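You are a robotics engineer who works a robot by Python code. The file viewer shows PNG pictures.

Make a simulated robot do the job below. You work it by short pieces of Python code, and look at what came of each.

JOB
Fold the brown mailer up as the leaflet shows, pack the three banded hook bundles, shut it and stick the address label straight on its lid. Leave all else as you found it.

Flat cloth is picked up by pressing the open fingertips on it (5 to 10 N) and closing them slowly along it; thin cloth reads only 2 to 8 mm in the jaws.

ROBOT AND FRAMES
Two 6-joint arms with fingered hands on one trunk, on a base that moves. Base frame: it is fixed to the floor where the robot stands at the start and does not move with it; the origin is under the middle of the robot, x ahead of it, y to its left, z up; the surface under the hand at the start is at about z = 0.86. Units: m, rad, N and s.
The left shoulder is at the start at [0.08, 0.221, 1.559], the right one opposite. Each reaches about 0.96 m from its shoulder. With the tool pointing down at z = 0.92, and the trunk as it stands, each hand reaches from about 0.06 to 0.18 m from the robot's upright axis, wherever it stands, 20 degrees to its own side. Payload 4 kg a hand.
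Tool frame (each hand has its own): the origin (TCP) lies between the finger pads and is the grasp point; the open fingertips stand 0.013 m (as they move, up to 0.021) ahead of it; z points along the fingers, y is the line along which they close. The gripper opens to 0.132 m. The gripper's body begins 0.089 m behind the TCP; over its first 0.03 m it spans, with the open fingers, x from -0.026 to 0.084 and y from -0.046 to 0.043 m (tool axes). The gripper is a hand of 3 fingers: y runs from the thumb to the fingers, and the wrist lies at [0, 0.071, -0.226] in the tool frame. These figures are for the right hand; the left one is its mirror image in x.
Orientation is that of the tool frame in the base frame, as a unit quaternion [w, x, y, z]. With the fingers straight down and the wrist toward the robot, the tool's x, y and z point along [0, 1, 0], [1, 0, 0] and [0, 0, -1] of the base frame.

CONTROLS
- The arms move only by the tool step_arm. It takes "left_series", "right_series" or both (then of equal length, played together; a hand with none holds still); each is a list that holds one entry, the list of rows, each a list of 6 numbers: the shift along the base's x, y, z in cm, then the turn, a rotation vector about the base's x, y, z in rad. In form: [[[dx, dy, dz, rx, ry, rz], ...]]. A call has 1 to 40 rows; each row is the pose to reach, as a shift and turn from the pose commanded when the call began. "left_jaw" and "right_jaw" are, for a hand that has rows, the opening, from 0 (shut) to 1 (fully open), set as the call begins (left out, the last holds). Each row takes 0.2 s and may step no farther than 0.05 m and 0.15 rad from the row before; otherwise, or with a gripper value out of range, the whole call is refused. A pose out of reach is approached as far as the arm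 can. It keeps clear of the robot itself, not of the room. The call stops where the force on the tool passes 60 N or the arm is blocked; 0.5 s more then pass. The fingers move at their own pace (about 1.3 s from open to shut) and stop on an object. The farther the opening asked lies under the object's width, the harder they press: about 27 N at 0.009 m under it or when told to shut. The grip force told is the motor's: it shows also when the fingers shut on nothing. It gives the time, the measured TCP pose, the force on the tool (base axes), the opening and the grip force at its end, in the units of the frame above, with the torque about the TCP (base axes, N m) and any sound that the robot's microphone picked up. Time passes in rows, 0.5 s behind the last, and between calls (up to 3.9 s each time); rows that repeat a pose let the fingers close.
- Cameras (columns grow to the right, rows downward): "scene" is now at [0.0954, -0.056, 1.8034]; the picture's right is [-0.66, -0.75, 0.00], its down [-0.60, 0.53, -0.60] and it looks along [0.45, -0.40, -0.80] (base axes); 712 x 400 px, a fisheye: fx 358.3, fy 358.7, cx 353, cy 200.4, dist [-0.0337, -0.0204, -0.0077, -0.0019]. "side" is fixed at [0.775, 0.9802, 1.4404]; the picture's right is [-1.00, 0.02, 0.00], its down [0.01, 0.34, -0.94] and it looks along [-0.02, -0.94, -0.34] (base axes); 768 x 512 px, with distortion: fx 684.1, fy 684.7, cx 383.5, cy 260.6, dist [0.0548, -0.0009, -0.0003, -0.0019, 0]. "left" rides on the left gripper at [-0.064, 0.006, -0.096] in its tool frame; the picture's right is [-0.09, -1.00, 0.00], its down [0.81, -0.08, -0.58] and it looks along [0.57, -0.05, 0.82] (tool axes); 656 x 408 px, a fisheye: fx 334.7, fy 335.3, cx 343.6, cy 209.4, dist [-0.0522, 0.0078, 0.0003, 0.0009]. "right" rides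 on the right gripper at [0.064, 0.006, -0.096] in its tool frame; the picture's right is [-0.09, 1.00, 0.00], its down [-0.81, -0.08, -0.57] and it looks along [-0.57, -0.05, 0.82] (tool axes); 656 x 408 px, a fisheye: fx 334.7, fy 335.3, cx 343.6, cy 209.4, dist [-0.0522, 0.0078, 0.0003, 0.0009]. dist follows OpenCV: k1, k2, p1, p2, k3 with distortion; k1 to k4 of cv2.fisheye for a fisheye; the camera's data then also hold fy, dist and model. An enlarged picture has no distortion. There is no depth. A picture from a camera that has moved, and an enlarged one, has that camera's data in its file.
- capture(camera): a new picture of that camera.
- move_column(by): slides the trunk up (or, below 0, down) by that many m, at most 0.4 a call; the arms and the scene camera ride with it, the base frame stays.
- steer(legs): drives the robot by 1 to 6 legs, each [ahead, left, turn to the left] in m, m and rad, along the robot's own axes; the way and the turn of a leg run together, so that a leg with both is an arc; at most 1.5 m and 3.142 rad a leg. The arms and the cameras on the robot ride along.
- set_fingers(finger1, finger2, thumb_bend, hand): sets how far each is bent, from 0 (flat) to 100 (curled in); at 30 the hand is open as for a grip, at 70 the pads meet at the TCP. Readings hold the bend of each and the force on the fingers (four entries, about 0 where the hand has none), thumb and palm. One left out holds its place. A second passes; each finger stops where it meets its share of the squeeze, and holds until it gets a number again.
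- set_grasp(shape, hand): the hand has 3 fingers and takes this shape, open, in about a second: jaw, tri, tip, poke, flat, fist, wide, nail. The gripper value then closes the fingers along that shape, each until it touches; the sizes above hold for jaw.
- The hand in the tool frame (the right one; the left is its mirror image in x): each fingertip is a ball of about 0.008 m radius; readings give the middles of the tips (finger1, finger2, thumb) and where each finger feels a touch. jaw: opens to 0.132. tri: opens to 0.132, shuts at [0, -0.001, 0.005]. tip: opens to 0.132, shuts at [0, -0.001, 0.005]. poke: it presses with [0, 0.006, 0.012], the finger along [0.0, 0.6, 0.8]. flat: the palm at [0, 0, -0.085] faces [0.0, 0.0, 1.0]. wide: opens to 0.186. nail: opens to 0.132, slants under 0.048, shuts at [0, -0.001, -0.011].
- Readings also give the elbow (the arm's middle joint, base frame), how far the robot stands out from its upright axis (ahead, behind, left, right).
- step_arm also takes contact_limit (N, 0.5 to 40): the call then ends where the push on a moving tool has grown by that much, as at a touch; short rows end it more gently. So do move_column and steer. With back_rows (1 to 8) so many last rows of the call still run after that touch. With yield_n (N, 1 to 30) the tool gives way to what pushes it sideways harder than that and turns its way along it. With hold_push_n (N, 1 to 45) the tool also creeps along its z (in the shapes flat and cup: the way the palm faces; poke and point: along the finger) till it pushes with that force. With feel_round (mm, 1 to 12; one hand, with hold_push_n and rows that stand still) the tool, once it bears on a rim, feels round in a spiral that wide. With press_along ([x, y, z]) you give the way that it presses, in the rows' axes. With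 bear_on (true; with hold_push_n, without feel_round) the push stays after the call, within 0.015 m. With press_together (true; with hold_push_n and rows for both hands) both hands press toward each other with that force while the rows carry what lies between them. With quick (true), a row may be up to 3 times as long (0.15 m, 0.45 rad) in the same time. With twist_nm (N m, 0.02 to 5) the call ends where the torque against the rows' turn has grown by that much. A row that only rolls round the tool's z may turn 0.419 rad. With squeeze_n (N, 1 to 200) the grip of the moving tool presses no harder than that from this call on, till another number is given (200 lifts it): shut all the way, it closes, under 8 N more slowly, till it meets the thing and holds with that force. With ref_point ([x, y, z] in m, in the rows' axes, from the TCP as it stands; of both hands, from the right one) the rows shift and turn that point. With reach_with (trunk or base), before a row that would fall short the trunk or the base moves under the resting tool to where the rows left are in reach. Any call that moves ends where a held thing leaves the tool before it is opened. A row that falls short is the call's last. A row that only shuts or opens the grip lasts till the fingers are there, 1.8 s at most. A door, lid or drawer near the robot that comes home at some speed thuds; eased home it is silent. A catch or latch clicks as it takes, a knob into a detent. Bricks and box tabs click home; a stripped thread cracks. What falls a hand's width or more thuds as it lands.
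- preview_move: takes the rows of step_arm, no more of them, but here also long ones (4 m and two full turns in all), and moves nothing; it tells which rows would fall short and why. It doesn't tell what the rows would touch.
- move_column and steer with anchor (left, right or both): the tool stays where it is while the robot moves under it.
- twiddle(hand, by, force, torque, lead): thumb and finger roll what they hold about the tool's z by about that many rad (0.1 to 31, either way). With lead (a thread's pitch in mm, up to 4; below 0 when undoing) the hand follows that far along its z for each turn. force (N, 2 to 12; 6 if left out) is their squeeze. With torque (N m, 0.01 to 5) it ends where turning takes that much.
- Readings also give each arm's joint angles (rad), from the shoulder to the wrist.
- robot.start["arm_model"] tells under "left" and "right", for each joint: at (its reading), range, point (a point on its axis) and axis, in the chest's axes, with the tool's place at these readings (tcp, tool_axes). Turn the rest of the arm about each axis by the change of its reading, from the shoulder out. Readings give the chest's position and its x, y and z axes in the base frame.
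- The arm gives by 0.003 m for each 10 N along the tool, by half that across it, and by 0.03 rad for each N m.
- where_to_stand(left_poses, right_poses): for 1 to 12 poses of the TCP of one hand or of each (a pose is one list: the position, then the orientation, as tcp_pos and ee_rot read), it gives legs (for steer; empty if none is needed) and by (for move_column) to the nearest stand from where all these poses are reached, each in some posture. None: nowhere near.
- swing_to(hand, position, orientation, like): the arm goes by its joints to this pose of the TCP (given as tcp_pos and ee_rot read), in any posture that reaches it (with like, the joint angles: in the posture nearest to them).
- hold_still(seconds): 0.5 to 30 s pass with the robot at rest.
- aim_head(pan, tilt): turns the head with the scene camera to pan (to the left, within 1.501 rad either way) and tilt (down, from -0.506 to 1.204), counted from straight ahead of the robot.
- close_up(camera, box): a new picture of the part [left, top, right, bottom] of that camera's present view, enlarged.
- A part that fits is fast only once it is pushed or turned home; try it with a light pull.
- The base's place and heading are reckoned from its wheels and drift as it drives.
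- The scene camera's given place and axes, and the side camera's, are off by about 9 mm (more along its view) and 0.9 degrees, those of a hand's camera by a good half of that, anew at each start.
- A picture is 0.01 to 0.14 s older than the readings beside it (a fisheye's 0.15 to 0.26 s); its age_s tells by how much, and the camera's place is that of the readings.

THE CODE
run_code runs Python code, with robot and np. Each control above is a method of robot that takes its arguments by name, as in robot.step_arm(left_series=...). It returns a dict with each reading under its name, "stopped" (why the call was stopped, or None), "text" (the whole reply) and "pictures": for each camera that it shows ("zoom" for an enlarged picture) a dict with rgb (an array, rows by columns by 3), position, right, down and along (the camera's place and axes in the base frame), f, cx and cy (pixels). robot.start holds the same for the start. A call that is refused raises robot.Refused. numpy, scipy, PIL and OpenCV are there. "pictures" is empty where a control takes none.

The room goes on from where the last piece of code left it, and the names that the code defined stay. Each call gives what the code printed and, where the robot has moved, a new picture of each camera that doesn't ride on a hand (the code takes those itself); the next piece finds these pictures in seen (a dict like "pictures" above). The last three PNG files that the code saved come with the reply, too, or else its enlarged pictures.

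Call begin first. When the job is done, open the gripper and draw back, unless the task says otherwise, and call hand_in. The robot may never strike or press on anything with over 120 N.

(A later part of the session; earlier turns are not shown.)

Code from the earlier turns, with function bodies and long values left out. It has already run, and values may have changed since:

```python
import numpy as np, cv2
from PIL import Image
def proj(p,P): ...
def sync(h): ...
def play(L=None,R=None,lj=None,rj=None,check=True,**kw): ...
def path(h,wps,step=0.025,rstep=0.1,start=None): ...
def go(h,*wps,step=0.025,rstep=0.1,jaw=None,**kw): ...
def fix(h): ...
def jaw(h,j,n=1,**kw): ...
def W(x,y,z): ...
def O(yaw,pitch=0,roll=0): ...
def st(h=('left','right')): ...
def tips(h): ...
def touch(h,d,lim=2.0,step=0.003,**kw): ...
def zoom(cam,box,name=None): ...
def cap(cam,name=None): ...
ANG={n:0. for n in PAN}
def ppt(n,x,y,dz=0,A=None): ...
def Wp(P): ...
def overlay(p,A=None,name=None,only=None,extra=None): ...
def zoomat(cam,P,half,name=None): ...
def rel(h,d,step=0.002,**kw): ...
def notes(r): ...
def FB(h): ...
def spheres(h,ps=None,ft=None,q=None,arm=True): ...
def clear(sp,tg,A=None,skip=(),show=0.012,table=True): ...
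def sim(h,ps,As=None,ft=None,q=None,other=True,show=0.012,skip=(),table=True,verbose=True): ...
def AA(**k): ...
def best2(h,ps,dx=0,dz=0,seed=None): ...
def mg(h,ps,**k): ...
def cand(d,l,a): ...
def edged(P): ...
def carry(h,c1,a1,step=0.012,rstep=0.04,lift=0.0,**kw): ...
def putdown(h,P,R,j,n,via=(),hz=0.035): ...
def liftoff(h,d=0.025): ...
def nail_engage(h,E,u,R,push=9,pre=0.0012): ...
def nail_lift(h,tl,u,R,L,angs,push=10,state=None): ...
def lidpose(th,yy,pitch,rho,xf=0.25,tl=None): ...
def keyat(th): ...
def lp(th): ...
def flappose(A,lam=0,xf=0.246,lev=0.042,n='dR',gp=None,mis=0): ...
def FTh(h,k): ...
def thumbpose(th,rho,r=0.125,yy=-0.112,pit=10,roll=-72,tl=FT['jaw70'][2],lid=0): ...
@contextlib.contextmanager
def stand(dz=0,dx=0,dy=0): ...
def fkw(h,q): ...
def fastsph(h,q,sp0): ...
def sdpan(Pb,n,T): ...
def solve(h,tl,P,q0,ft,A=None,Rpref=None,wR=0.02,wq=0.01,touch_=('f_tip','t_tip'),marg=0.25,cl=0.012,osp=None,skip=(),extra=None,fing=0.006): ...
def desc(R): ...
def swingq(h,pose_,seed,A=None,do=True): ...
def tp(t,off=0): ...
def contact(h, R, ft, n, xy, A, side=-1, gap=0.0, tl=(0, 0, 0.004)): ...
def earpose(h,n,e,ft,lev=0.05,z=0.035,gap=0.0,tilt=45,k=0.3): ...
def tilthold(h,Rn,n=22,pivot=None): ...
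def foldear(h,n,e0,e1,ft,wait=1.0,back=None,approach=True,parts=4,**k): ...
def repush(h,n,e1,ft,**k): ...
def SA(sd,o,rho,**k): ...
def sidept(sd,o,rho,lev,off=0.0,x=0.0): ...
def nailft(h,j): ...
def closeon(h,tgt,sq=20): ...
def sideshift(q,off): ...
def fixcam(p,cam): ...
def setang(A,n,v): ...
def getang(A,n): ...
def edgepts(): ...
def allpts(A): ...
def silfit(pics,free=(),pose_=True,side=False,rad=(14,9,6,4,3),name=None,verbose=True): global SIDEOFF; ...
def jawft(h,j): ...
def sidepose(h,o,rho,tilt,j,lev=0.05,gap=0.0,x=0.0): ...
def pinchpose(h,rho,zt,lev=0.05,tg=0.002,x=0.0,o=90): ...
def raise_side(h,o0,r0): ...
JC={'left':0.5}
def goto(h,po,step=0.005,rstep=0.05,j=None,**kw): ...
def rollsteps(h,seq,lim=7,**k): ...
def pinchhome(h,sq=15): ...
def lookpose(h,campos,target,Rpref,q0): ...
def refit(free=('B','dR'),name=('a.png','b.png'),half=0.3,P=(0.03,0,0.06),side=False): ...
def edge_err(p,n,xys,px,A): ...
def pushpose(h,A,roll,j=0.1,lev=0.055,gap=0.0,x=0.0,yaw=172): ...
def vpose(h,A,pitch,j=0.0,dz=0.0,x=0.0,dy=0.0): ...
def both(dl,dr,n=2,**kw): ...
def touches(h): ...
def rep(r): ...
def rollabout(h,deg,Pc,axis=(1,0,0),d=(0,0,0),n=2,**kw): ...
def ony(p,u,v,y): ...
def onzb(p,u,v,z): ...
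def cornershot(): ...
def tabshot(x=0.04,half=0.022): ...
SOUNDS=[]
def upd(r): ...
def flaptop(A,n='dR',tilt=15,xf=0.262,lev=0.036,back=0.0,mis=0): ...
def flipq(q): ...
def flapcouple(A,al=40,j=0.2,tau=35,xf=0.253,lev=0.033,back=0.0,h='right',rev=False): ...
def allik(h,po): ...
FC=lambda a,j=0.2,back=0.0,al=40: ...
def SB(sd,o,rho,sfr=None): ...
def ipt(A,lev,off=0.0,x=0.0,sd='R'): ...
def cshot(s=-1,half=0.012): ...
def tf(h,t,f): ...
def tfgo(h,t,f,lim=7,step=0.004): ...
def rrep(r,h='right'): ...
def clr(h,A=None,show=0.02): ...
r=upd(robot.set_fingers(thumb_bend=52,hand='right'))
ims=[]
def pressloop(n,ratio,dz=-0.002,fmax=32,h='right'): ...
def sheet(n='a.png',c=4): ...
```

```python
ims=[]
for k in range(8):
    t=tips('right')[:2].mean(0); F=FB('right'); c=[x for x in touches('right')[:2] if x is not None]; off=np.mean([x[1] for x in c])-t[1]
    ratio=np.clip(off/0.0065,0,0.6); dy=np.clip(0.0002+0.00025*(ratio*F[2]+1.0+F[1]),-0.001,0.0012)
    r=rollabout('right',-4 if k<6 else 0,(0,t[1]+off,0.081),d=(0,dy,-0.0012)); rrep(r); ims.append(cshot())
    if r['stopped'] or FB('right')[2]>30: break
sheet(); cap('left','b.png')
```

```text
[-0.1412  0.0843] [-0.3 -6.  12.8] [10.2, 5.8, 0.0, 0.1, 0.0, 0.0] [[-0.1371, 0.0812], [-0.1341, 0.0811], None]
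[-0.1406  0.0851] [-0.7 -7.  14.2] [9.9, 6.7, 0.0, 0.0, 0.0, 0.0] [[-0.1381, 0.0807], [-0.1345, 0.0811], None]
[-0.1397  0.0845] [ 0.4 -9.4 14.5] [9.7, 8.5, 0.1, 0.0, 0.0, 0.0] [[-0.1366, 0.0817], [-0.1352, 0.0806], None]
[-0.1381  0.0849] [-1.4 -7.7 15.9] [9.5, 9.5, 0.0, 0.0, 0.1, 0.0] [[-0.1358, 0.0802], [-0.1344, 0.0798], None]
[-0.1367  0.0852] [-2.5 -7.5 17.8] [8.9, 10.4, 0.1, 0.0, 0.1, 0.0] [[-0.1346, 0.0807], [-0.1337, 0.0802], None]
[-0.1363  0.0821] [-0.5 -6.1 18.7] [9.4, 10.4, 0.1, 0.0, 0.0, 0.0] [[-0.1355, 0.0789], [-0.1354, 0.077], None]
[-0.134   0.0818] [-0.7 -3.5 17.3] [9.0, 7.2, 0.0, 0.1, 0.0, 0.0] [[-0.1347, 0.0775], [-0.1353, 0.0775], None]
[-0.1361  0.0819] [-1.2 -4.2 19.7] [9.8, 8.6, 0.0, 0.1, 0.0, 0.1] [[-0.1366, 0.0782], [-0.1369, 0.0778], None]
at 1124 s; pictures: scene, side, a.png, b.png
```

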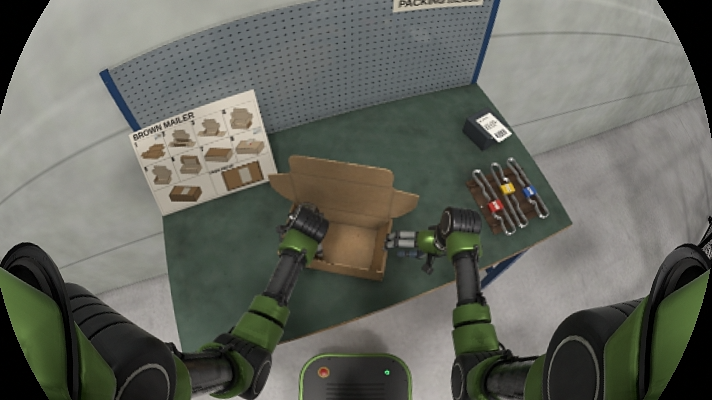

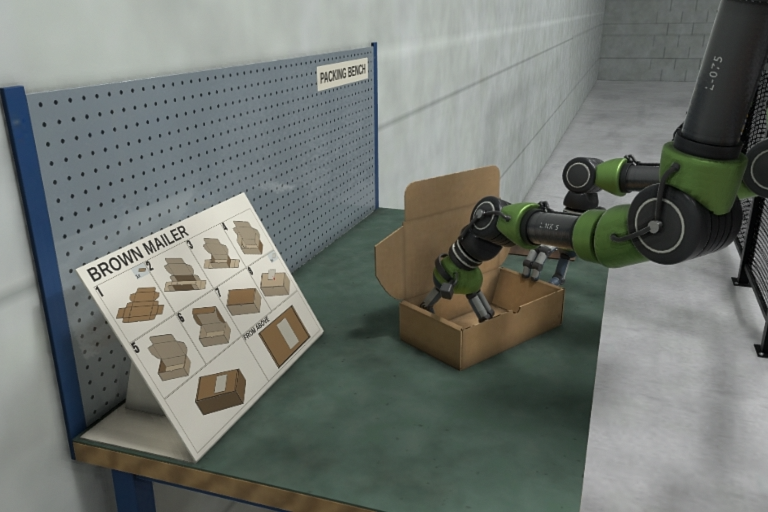

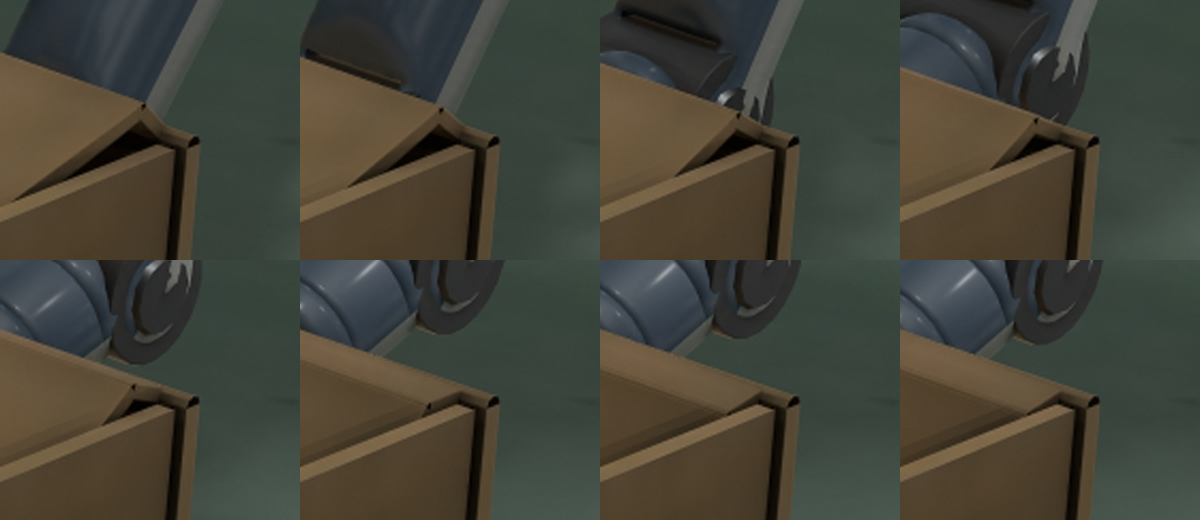

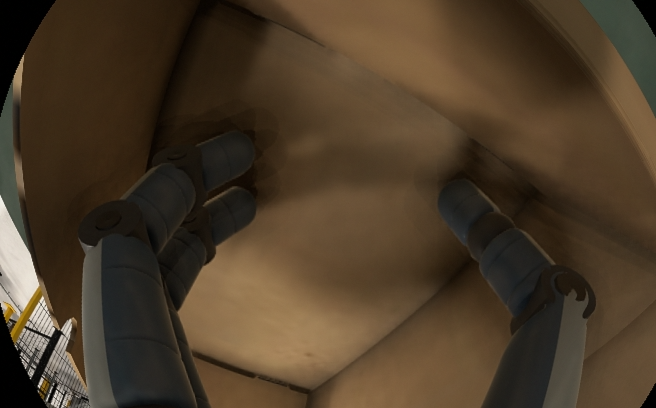

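```python
zoom('left',[180,330,330,408],'a.png'); ims=[cshot()]
for k in range(3):
    r=rel('right',[0,-0.0005,0.006],step=0.002); rrep(r); ims.append(cshot())
sheet('b.png'); zoom('left',[180,330,330,408],'c.png')
```

```text
[-0.136   0.0819] [0.9 0.3 7.4] [4.2, 3.5, 0.0, 0.0, 0.0, 0.1] [[-0.1366, 0.0774], [-0.1374, 0.0779], None]
[-0.1374  0.0844] [1.2 0.9 2.3] [1.3, 1.5, 0.0, 0.1, 0.0, 0.0] [[-0.1371, 0.0779], [-0.1385, 0.0788], None]
  > stopped in row 4 (right hand): the held thing left the tool; the commanded pose is now the measured one
STOP stopped in row 4 (right hand): the held thing left the tool; the commanded pose is now the measured one
[-0.1417  0.0846] [-0.5  0.8  2.6] [0.3, 2.3, 0.0, 0.1, 0.1, 0.0] [None, [-0.1394, 0.078], None]
at 1128 s; pictures: scene, side, a.png, b.png, c.png
```

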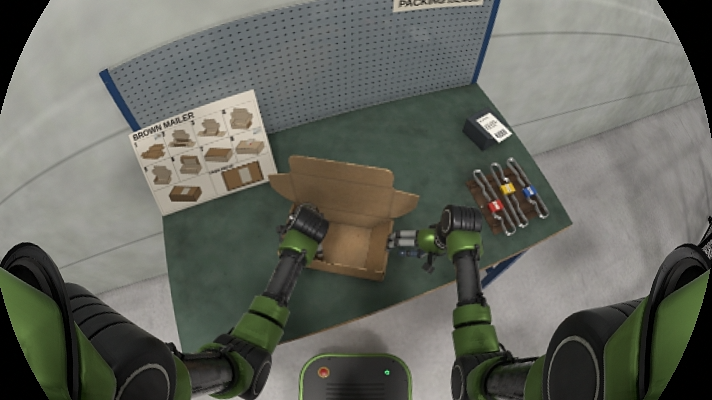

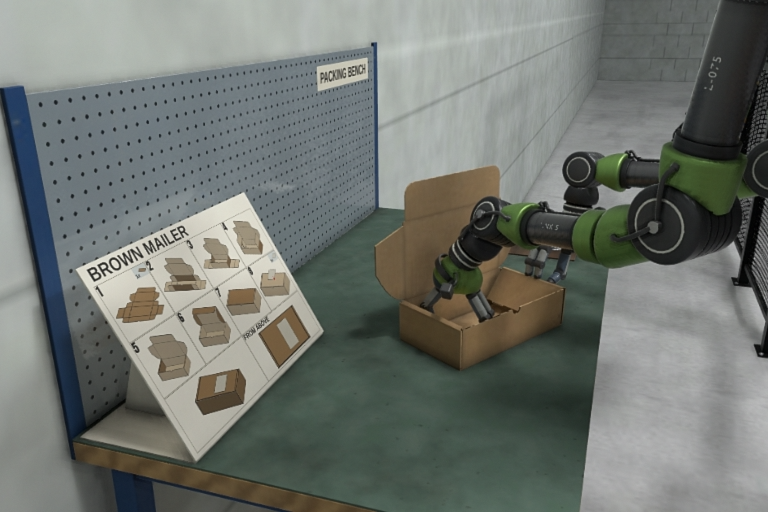

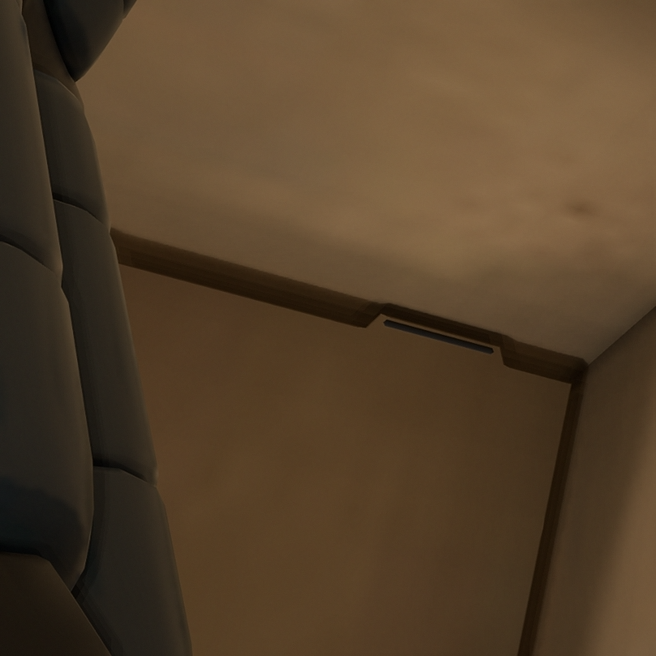

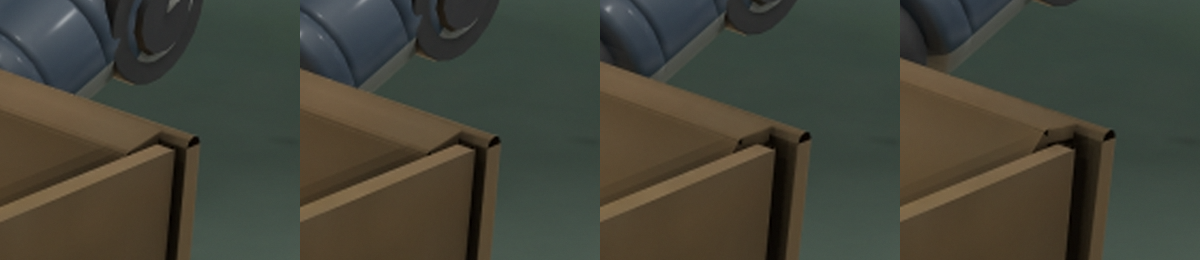

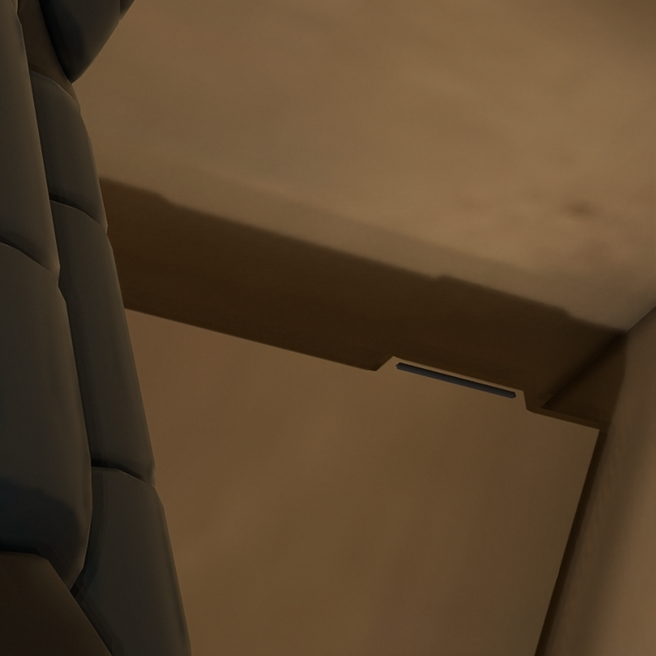

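```python
liftoff('right',0.02); ANG.update(oR=87.5,sR=74,iR=60)
po,j,tl_=pinchpose('right',125,0.04,tg=0.006); print(j,tl_)
up=(po[0]+[0,0,0.045],po[1])
r=go('right',up,jaw=j+0.03,step=0.01,contact_limit=4,squeeze_n=30); jaw('right',j+0.03,n=2); fix('right')
ps=path('right',[po],step=0.005); sim('right',ps,ft=jawft('right',j+0.03)); r=play(R=ps,contact_limit=5); JC['right']=j+0.03
def tshot(): return np.asarray(zoom('left',[230,345,330,408])['rgb'])[178:478,178:578]
ims=[]
for sq in ((138,0.033),(150,0.028),(158,0.026),(164,0.025),(169,0.024),(173,0.024)):
    ok=rollsteps('right',[sq],lim=14,tg=0.0015); ims.append(np.hstack([tshot(),np.pad(cshot(),((20,20),(0,0),(0,0)))[:,100:]]))
    if not ok or SOUNDS: break
sheet(c=2)
```

```text
0.41121589638397904 16.115050840608404
right n 9 margin 0.12 other (49, 'wj', 'wj', 8) | iR/f_tip:10@8 iR/t_tip:12@0 oR/t_tip:5@0 sR/t_tip:6@0
138 j 0.33 op 0.0438 [0.5 0.3 0.6] [0.0, 0.0, 0.1, 0.0, 0.3, 0.0]
150 j 0.27 op 0.0355 [0.3 0.3 0.1] [0.0, 0.0, 0.1, 0.0, 0.0, 0.0]
158 j 0.23 op 0.0276 [ 0.1 -1.6  0.1] [0.1, 0.2, 0.0, 0.0, 1.4, 0.0]
164 j 0.19 op 0.0259 [-0.9  0.3  0.5] [0.3, 0.0, 0.0, 0.0, 0.0, 0.0]
169 j 0.16 op 0.0231 [-0.1  2.9  0.1] [4.3, 3.3, 0.0, 0.0, 5.2, 0.0]
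173 j 0.13 op 0.0221 [-0.7  4.3  0.4] [7.3, 5.9, 0.0, 0.0, 8.1, 0.0]
at 1146 s; pictures: scene, side, a.png
```

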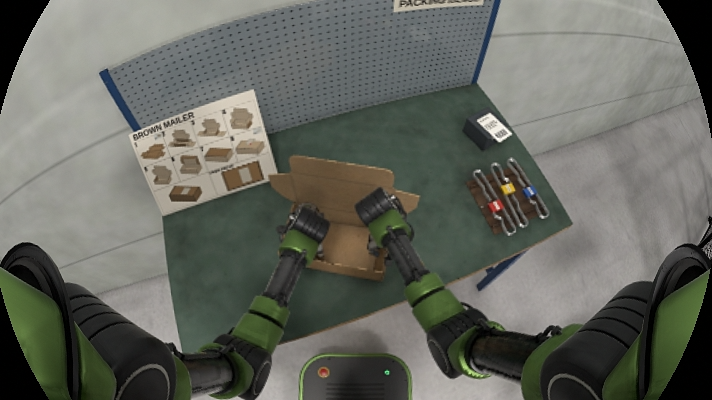

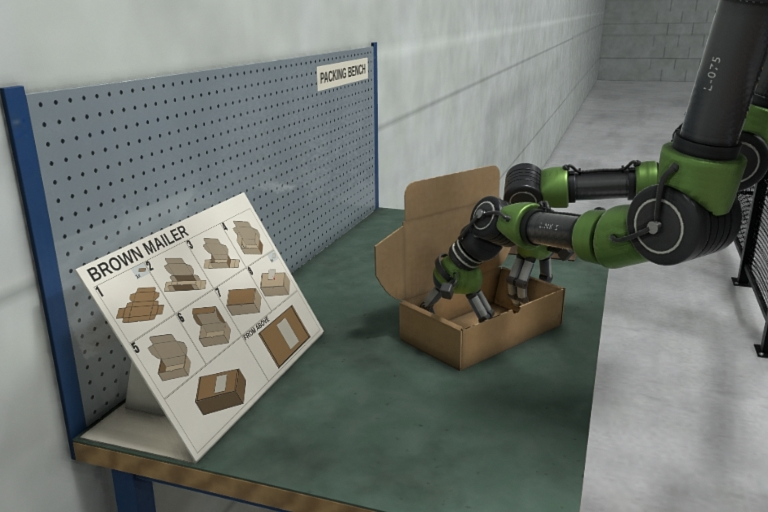

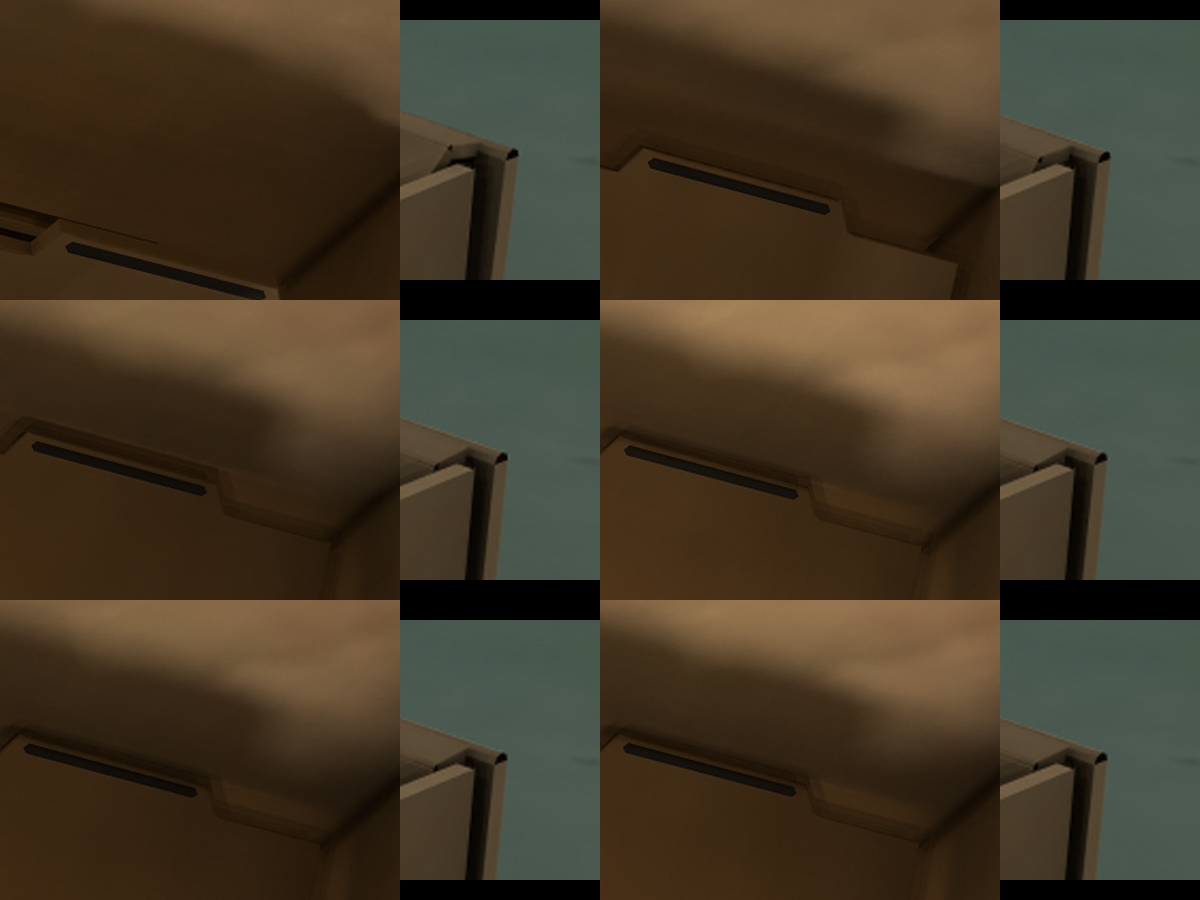

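```python
ims=[]
for j,dy,dz in ((0.10,-0.002,0.0008),(0.07,-0.002,0.0008),(0.04,-0.002,0.0008),(0.0,-0.002,0.0)):
    r=rel('right',[0,dy,dz],step=0.001,jaw=j,squeeze_n=40); r=jaw('right',j,n=2)
    print(j,r['right_opening'],tips('right')[[0,2],1:].round(4).tolist(),FB('right').round(1),r['right_finger forces']); ims.append(np.hstack([tshot(),np.pad(cshot(),((20,20),(0,0),(0,0)))[:,100:]]))
    if SOUNDS: break
sheet(c=2)
```

```text
0.1 0.0208 [[-0.1178, 0.0289], [-0.1484, 0.0258]] [-0.8  6.7  1. ] [12.3, 9.9, 0.0, 0.0, 15.2, 0.1]
0.07 0.0192 [[-0.1216, 0.029], [-0.1489, 0.0261]] [2.6 6.8 0.3] [12.1, 10.5, 0.0, 0.0, 15.4, 0.0]
0.04 0.0181 [[-0.1235, 0.0264], [-0.1482, 0.0255]] [ 1.4  7.2 -0.3] [11.3, 9.5, 0.0, 0.1, 14.0, 0.0]
0.0 0.0127 [[-0.129, 0.0272], [-0.15, 0.0271]] [ 1.8 10.4 -3.3] [13.0, 10.4, 0.1, 0.0, 13.4, 0.0]
at 1153 s; pictures: scene, side, a.png
```

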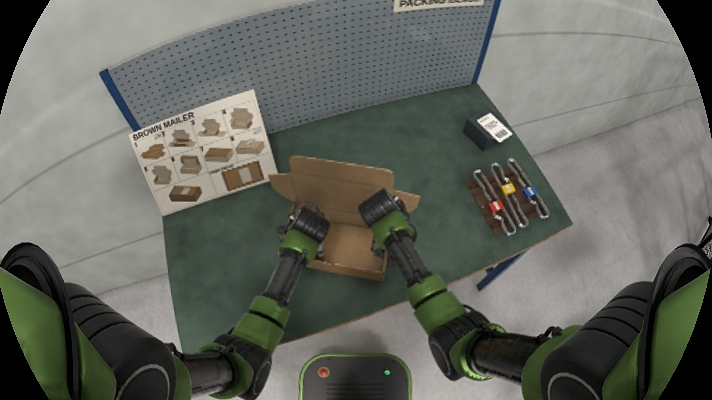

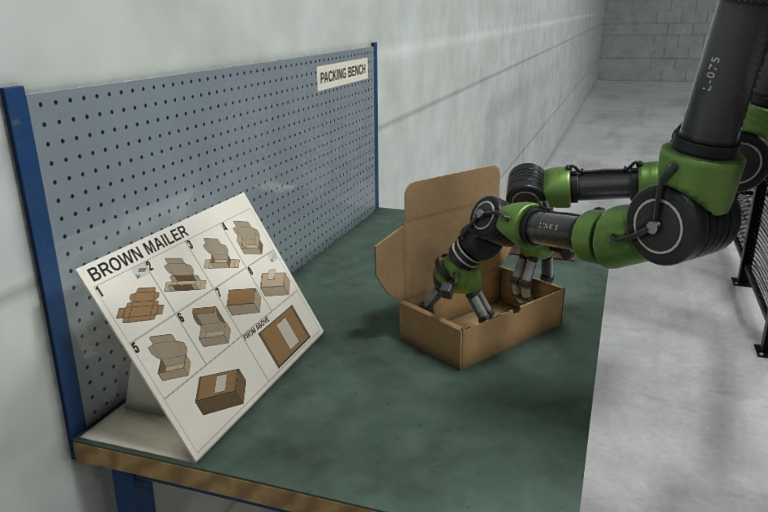

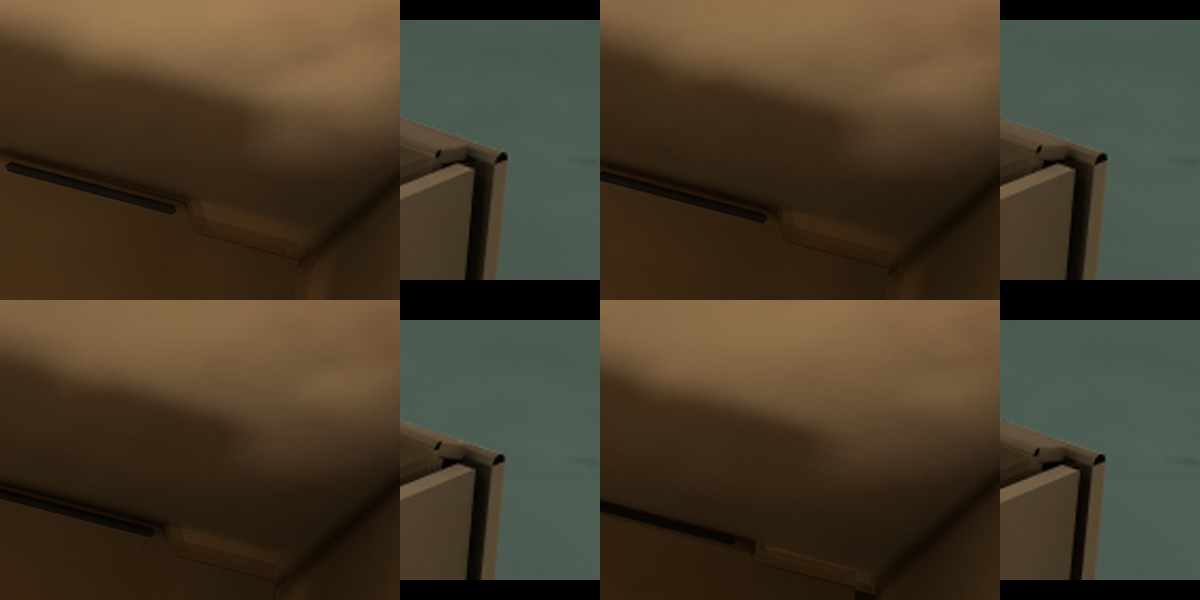

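```python
zoomat('left',(0.041,-0.132,0.003),0.03,'a.png'); print(touches('right')); st()
zoomat('side',(-0.074,-0.137,0.04),0.05,'b.png'); zoomat('scene',(0,-0.13,0.02),0.1,'c.png')
```

```text
[array([-0.0126, -0.1344,  0.0267]), array([ 0.0099, -0.1343,  0.0273]), array([-0.0009, -0.1433,  0.0268])]
left B [0.0044 0.0698 0.0174] cmd-meas [-0.0013  0.001   0.    ] F_B [-3.1 -1.1 33.5] op 0.0661 g 0.0 ff [14.3, 9.3, 0.1, 0.1, 10.4, 0.0]
right B [-0.001  -0.1414  0.029 ] cmd-meas [ 0.001  -0.0015  0.0039] F_B [ 1.8 10.4 -3.3] op 0.0127 g 26.5 ff [13.0, 10.4, 0.1, 0.0, 13.4, 0.0]
at 1153 s; pictures: a.png, b.png, c.png
```

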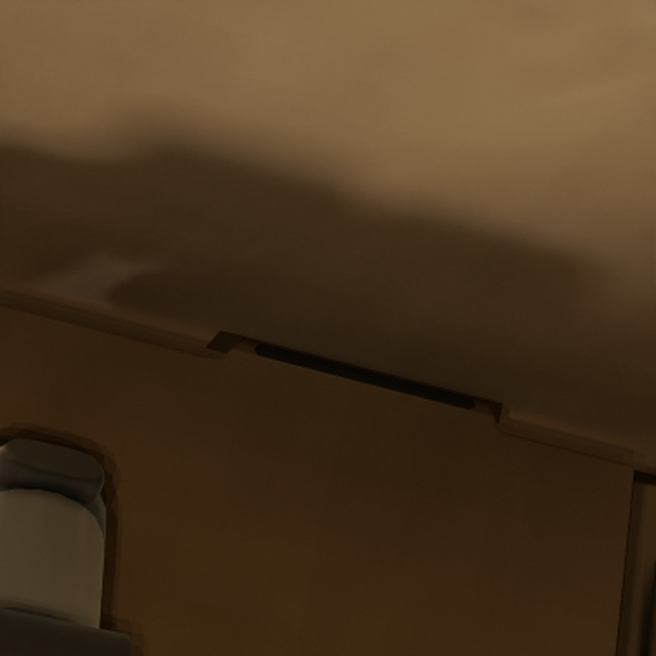

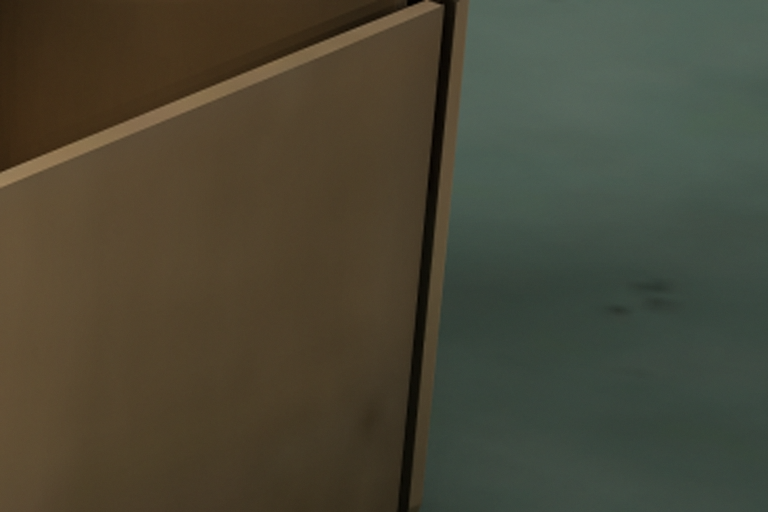

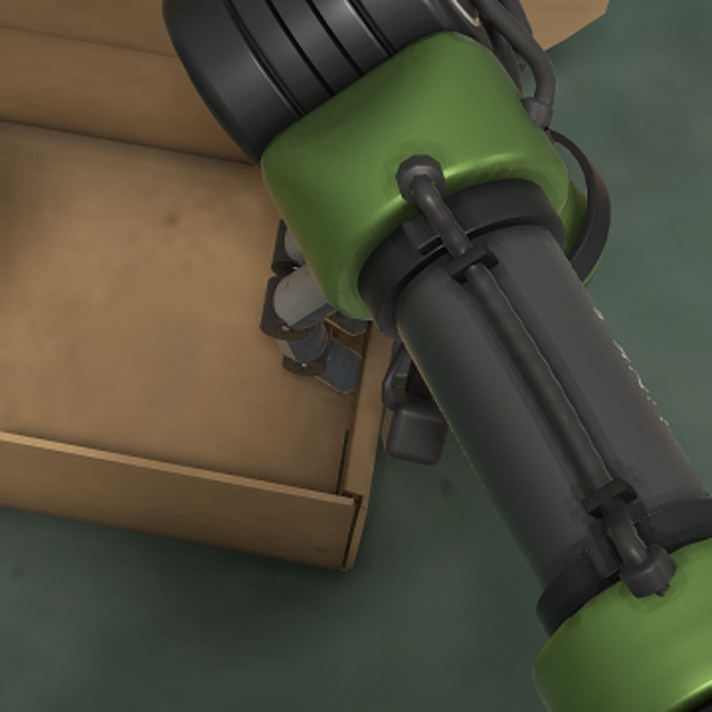

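```python
def tshot2(): return np.hstack([np.asarray(zoomat('left',(0.041,-0.132,0.003),0.03)['rgb'])[290:460,150:560],cshot()[80:250,100:290]])
ims=[tshot2()]
def rr(r): print(r['right_opening'],tips('right')[[0,2],1:].round(4).tolist(),FB('right').round(1),r['right_finger forces']); ims.append(tshot2())
r=rel('right',[0,0.002,-0.004],step=0.001); rr(r)
r=rel('right',[0,0.0,-0.004],step=0.001); rr(r)
r=jaw('right',0.0,n=3,squeeze_n=12); rr(r)
r=rel('right',[0,0.0,-0.002],step=0.001); rr(r)
r=jaw('right',0.0,n=3,squeeze_n=5); rr(r)
sheet(c=2)
```

```text
0.0129 [[-0.1275, 0.0282], [-0.1485, 0.0281]] [-0.5  4.1  1.5] [12.5, 10.0, 0.1, 0.0, 18.5, 0.1]
  SOUND: heard: click, click
  > heard: click, click
0.0132 [[-0.1268, 0.0271], [-0.1479, 0.0269]] [-3.1  3.2 11.9] [13.6, 10.9, 0.0, 0.0, 20.2, 0.1]
0.0132 [[-0.1284, 0.0261], [-0.1509, 0.0249]] [-2.6  6.5  7.9] [7.8, 4.1, 0.1, 0.1, 6.0, 0.0]
0.0133 [[-0.1274, 0.0249], [-0.1499, 0.0237]] [-0.6  4.5  7.5] [7.1, 3.6, 0.0, 0.1, 5.5, 0.1]
0.0144 [[-0.1255, 0.0194], [-0.151, 0.0184]] [0.  2.9 1.6] [1.8, 1.5, 0.0, 0.0, 0.2, 0.0]
at 1159 s; pictures: scene, side, a.png
```

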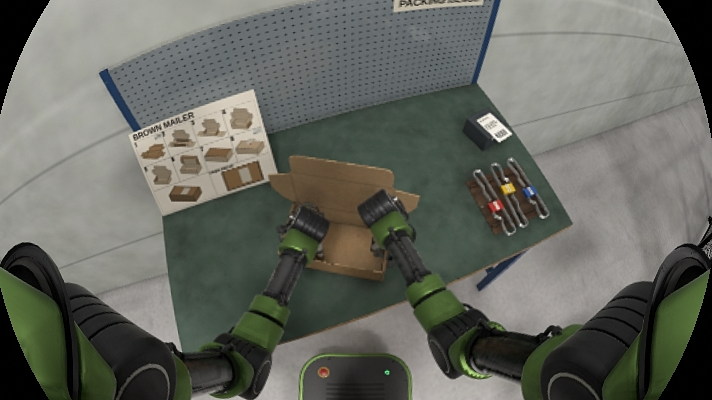

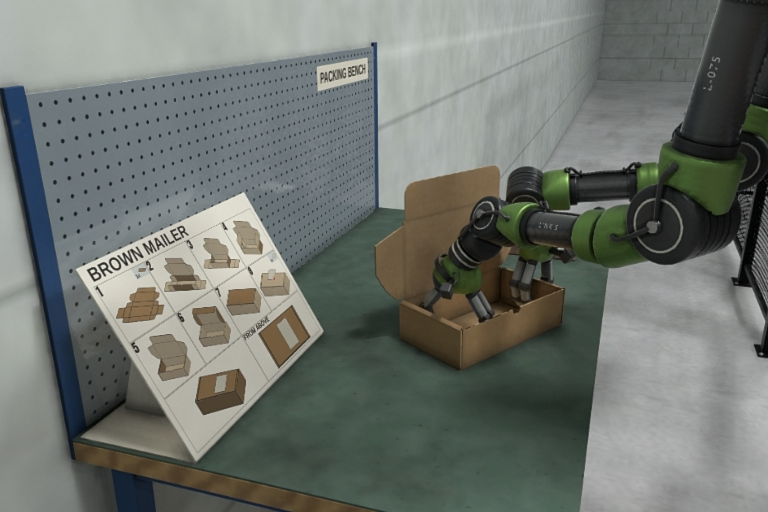

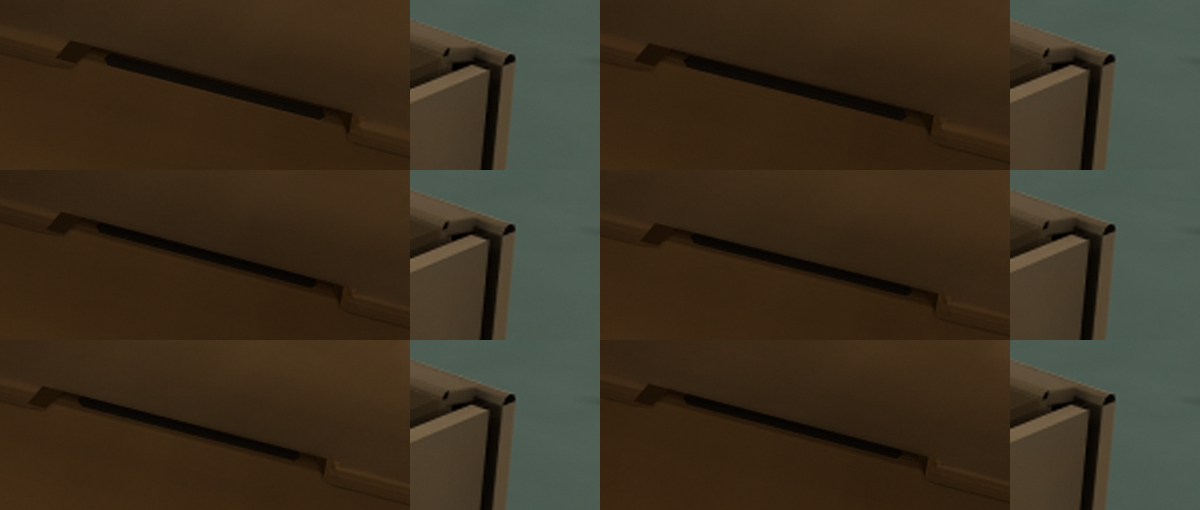

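```python
r=jaw('right',0.35,n=4,squeeze_n=200); sync('right'); ims=[tshot2()]
r=go('right',(W(0,-0.145,0.115),O(90,12)),step=0.015,contact_limit=5); ims.append(tshot2()); sheet('a.png',c=2)
ANG.update(oR=90,sR=82,iR=98); refit(free=('B','lid','dR'),name=(None,None))
def stripover(sd,name,angs=(90,80,70)):
    s=1 if sd=='L' else -1; p=zoomat('side',(-0.074,s*0.137,0.075),0.012); im=cv2.resize(np.asarray(p['rgb']).copy(),None,fx=2,fy=2,interpolation=cv2.INTER_CUBIC)
    for a,col in zip(angs,((0,255,255),(255,255,0),(255,0,0))):
        A=AA(**{'o'+sd:90,'s'+sd:a,'i'+sd:180-a})
        P=[ppt('o'+sd,-0.078,s*0.2,-0.0015,A),ppt('o'+sd,-0.078,s*0.216,-0.0015,A),ppt('s'+sd,-0.074,s*0.216,-0.0015,A),ppt('s'+sd,-0.074,s*0.2222,-0.0015,A),ppt('s'+sd,-0.06,s*0.2222,-0.0015,A)]
        uv=proj(p,Wp(np.array(P)))*2+0.5; cv2.polylines(im,[np.round(uv*16).astype(np.int32)],False,col,1,cv2.LINE_AA,4)
    Image.fromarray(im[250:750,450:1100]).save(name)
stripover('R','b.png'); stripover('L','c.png')
```

```text
fit {'B': 88.0, 'lid': -0.3, 'dR': -13.0} shift mm [0.7 0.1] turn -0.02 side [-0. -0. -0.] [(119, 0.25), (231, 0.25)]
{'c': array([ 0.5685, -0.2063,  0.8598]), 'a': np.float64(-51.43538872569752)}
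at 1166 s; pictures: scene, side, a.png, b.png, c.png
```

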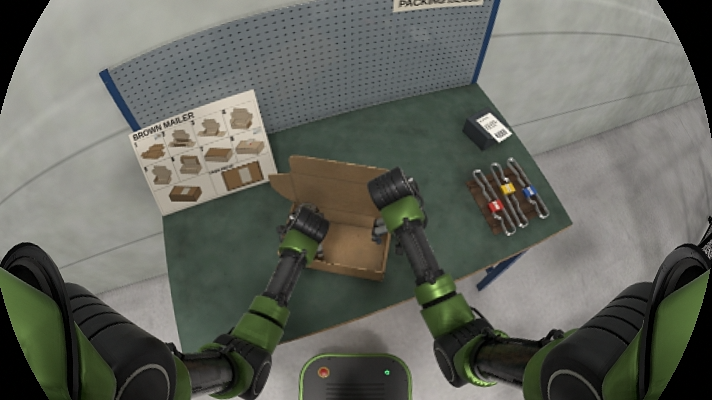

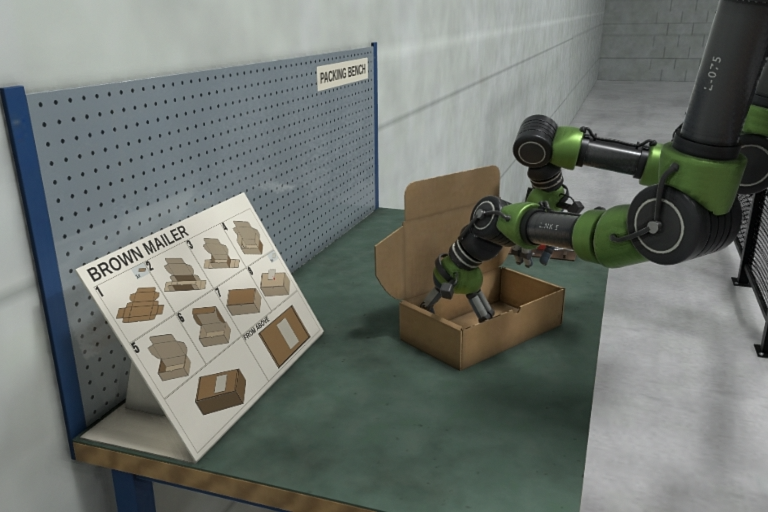

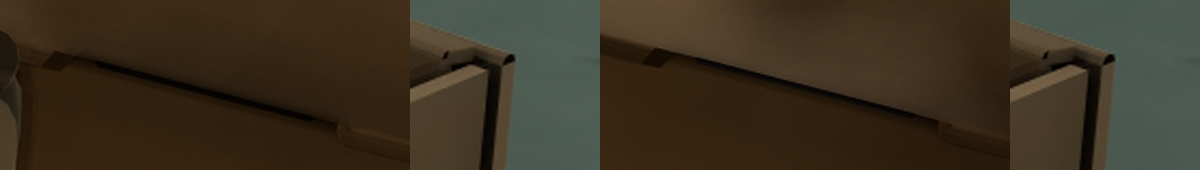

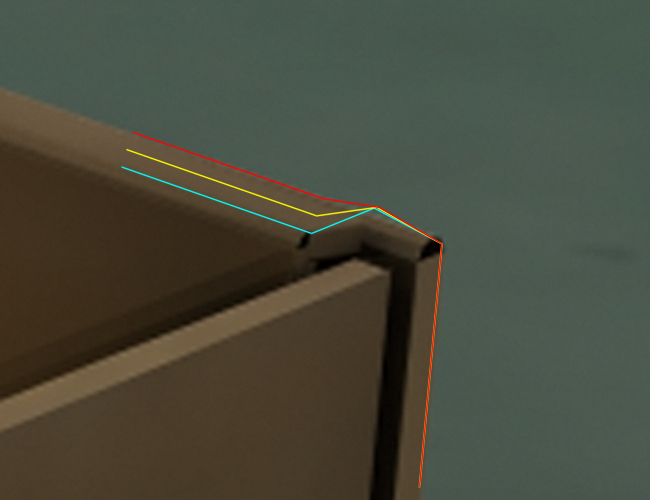

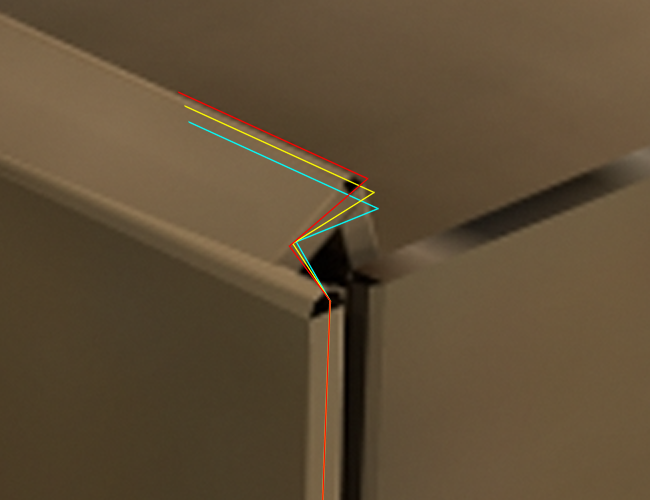

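```python
ANG.update(oR=90,sR=85,iR=95,oL=88.5,sL=64,iL=105,dR=-8.4,F=89.5)
liftoff('left',0.03); sync('left')
A0=dict(ANG); pL=vpose('left',A0,25,0.2,dz=0.01,x=0.0,dy=0.001)
ps=path('left',[(W(0,0.06,0.115),O(-150,0)),(W(-0.003,0.125,0.135),O(-105,12)),(pL[0]+[0,0,0.015],pL[1]),pL],step=0.02)
if sim('left',ps,ft=jawft('left',0.4)) is not None: play(L=ps,lj=0.2,contact_limit=5); fix('left')
refit(free=('B','lid'),name=(None,None))
pR=pushpose('right',A0,-35,lev=0.053,gap=0.012,x=0.012)
ps=path('right',[(W(-0.005,-0.11,0.135),O(110,5)),(W(-0.005,-0.03,0.125),O(160,0,-15)),(W(0.005,0.04,0.06),O(172,0,-33)),pR],step=0.015); q=sim('right',ps,A0,ft=jawft('right',0.15))
if q is not None: play(R=ps,rj=0.1,contact_limit=5); fix('right')
st(); p3=cap('left'); overlay(p3,name='a.png',only=('oL','sL','iL')); p3=cap('right'); overlay(p3,name='b.png',only=('iL','base'))
```

```text
left n 19 margin 0.38 other (32, 'wj', 'wj', 4) | 
fit {'B': 87.0, 'lid': 1.1} shift mm [-0.1  0.4] turn 0.04 side [-0.  0.  0.] [(155, 0.24), (193, 0.26)]
{'c': array([ 0.5687, -0.2059,  0.8598]), 'a': np.float64(-51.39511979021623)}
right n 25 margin 0.04 other (42, 'f_prox', 'f_tip', 24) | iL/f_tip:12@24
left B [-0.0001  0.1577  0.0949] cmd-meas [0.0004 0.0012 0.    ] F_B [ 0.8 -0.5  0. ] op 0.0255 g 0.1 ff [0.1, 0.0, 0.1, 0.0, 0.0, 0.1]
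right B [0.0088 0.0907 0.0344] cmd-meas [0.0021 0.0003 0.0003] F_B [-0.5 -0.2  0.2] op 0.0132 g 0.0 ff [0.1, 0.0, 0.0, 0.0, 0.1, 0.1]
at 1191 s; pictures: scene, side, a.png, b.png
```

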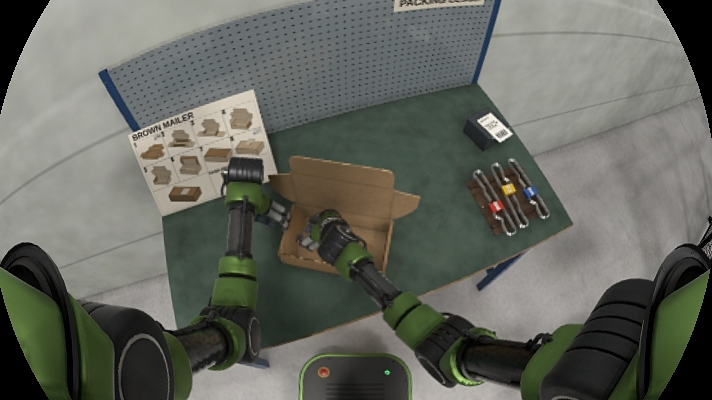

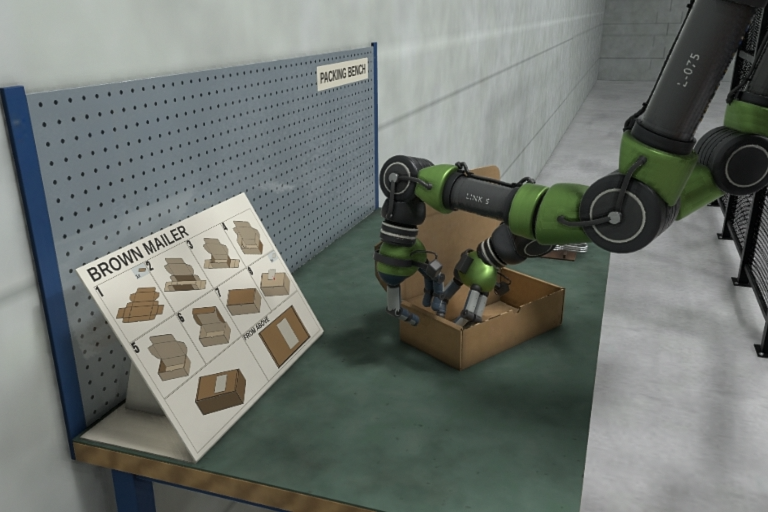

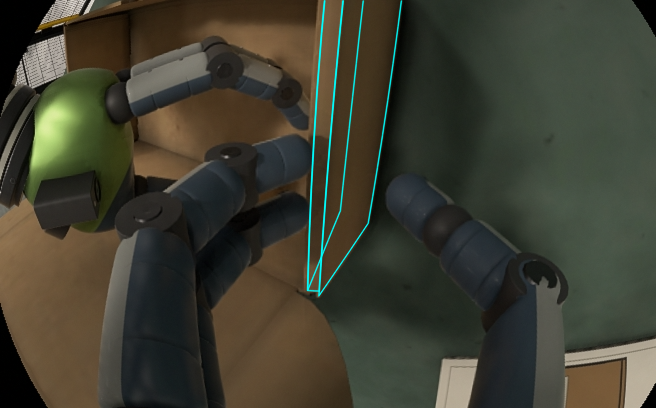

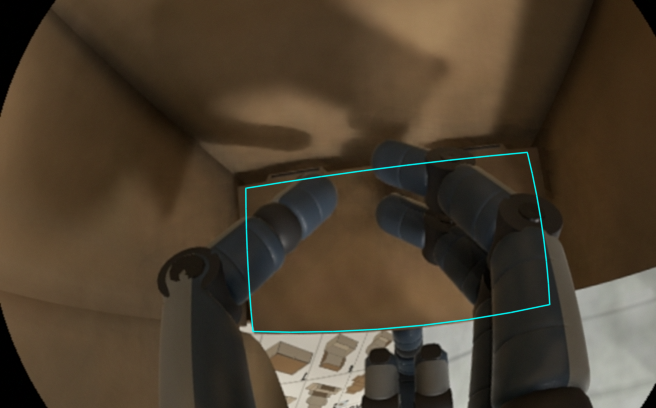

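```python
def tabshot(x=0.058,half=0.012):
    p=zoomat('right',(x,0.134,0.004),half); return np.asarray(p['rgb'])[230:430,100:600]
def rep(r): print(tips('left')[:2].mean(0)[1:].round(4),tips('right')[1][1:].round(4),'L',FB('left').round(1),'R',FB('right').round(1),r['left_finger forces'][:2],r['right_finger forces'][1])
touch('left',[0,0,-0.018],lim=3,step=0.002); r=rel('left',[0,0,-0.0015],step=0.001); rep(r)
for k in range(10):
    r=rel('right',[0,0.003 if k<6 else 0.002,-0.0005 if k<6 else 0],step=0.0015); rep(r)
    if r['right_finger forces'][1]>2.6: break
ims=[tabshot()]; print(touches('left'),touches('right')); sheet(c=1)
```

```text
STOP stopped in row 8 (left hand): the force on the tool changed by as much as was asked; the commanded pose now lies on the row's line, as far along as the tool got
[0.1374 0.0887] [0.1048 0.0374] L [ 0.7 -0.3  2.1] R [ 0.5 -0.8  0.1] [0.7, 1.2] 0.1
[0.1366 0.0905] [0.1069 0.0361] L [ 1.4 -0.2  2.7] R [-0.6  0.2  0.3] [0.9, 1.3] 0.0
[0.1366 0.0905] [0.1099 0.0354] L [1.2 0.8 2.4] R [ 0.1 -0.7 -0.1] [2.1, 0.6] 0.2
[0.1361 0.0902] [0.113  0.0343] L [0.4 0.7 1.6] R [ 0.   0.5 -0.1] [1.6, 0.2] 0.4
[0.1353 0.09  ] [0.1152 0.0337] L [-0.1  0.6  2.1] R [ 0.   0.  -0.2] [1.2, 1.1] 0.6
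[0.1354 0.0893] [0.1192 0.0342] L [-0.2 -0.5  2.1] R [-0.6 -0.8  0.9] [1.4, 0.2] 0.4
[0.136  0.0881] [0.1224 0.0334] L [-0.5 -0.6  1.3] R [ 1.2 -0.4 -0.6] [0.5, 1.7] 0.8
[0.1359 0.0879] [0.1235 0.0311] L [0.2 0.2 2.1] R [ 0.2 -0.1 -0.7] [1.2, 0.8] 1.1
[0.1369 0.0888] [0.1275 0.0327] L [0.4 1.2 2.2] R [ 0.8 -2.   0.6] [2.6, 0.0] 2.3
[0.1361 0.0872] [0.1292 0.035 ] L [ 0.5 -0.2 -0.4] R [0.2 0.5 0.4] [0.0, 0.0] 0.4
[0.1369 0.0875] [0.1315 0.0332] L [0.2 0.5 0.4] R [-0.8  0.1 -0.5] [0.1, 0.0] 0.3
None None
at 1203 s; pictures: scene, side, a.png
```

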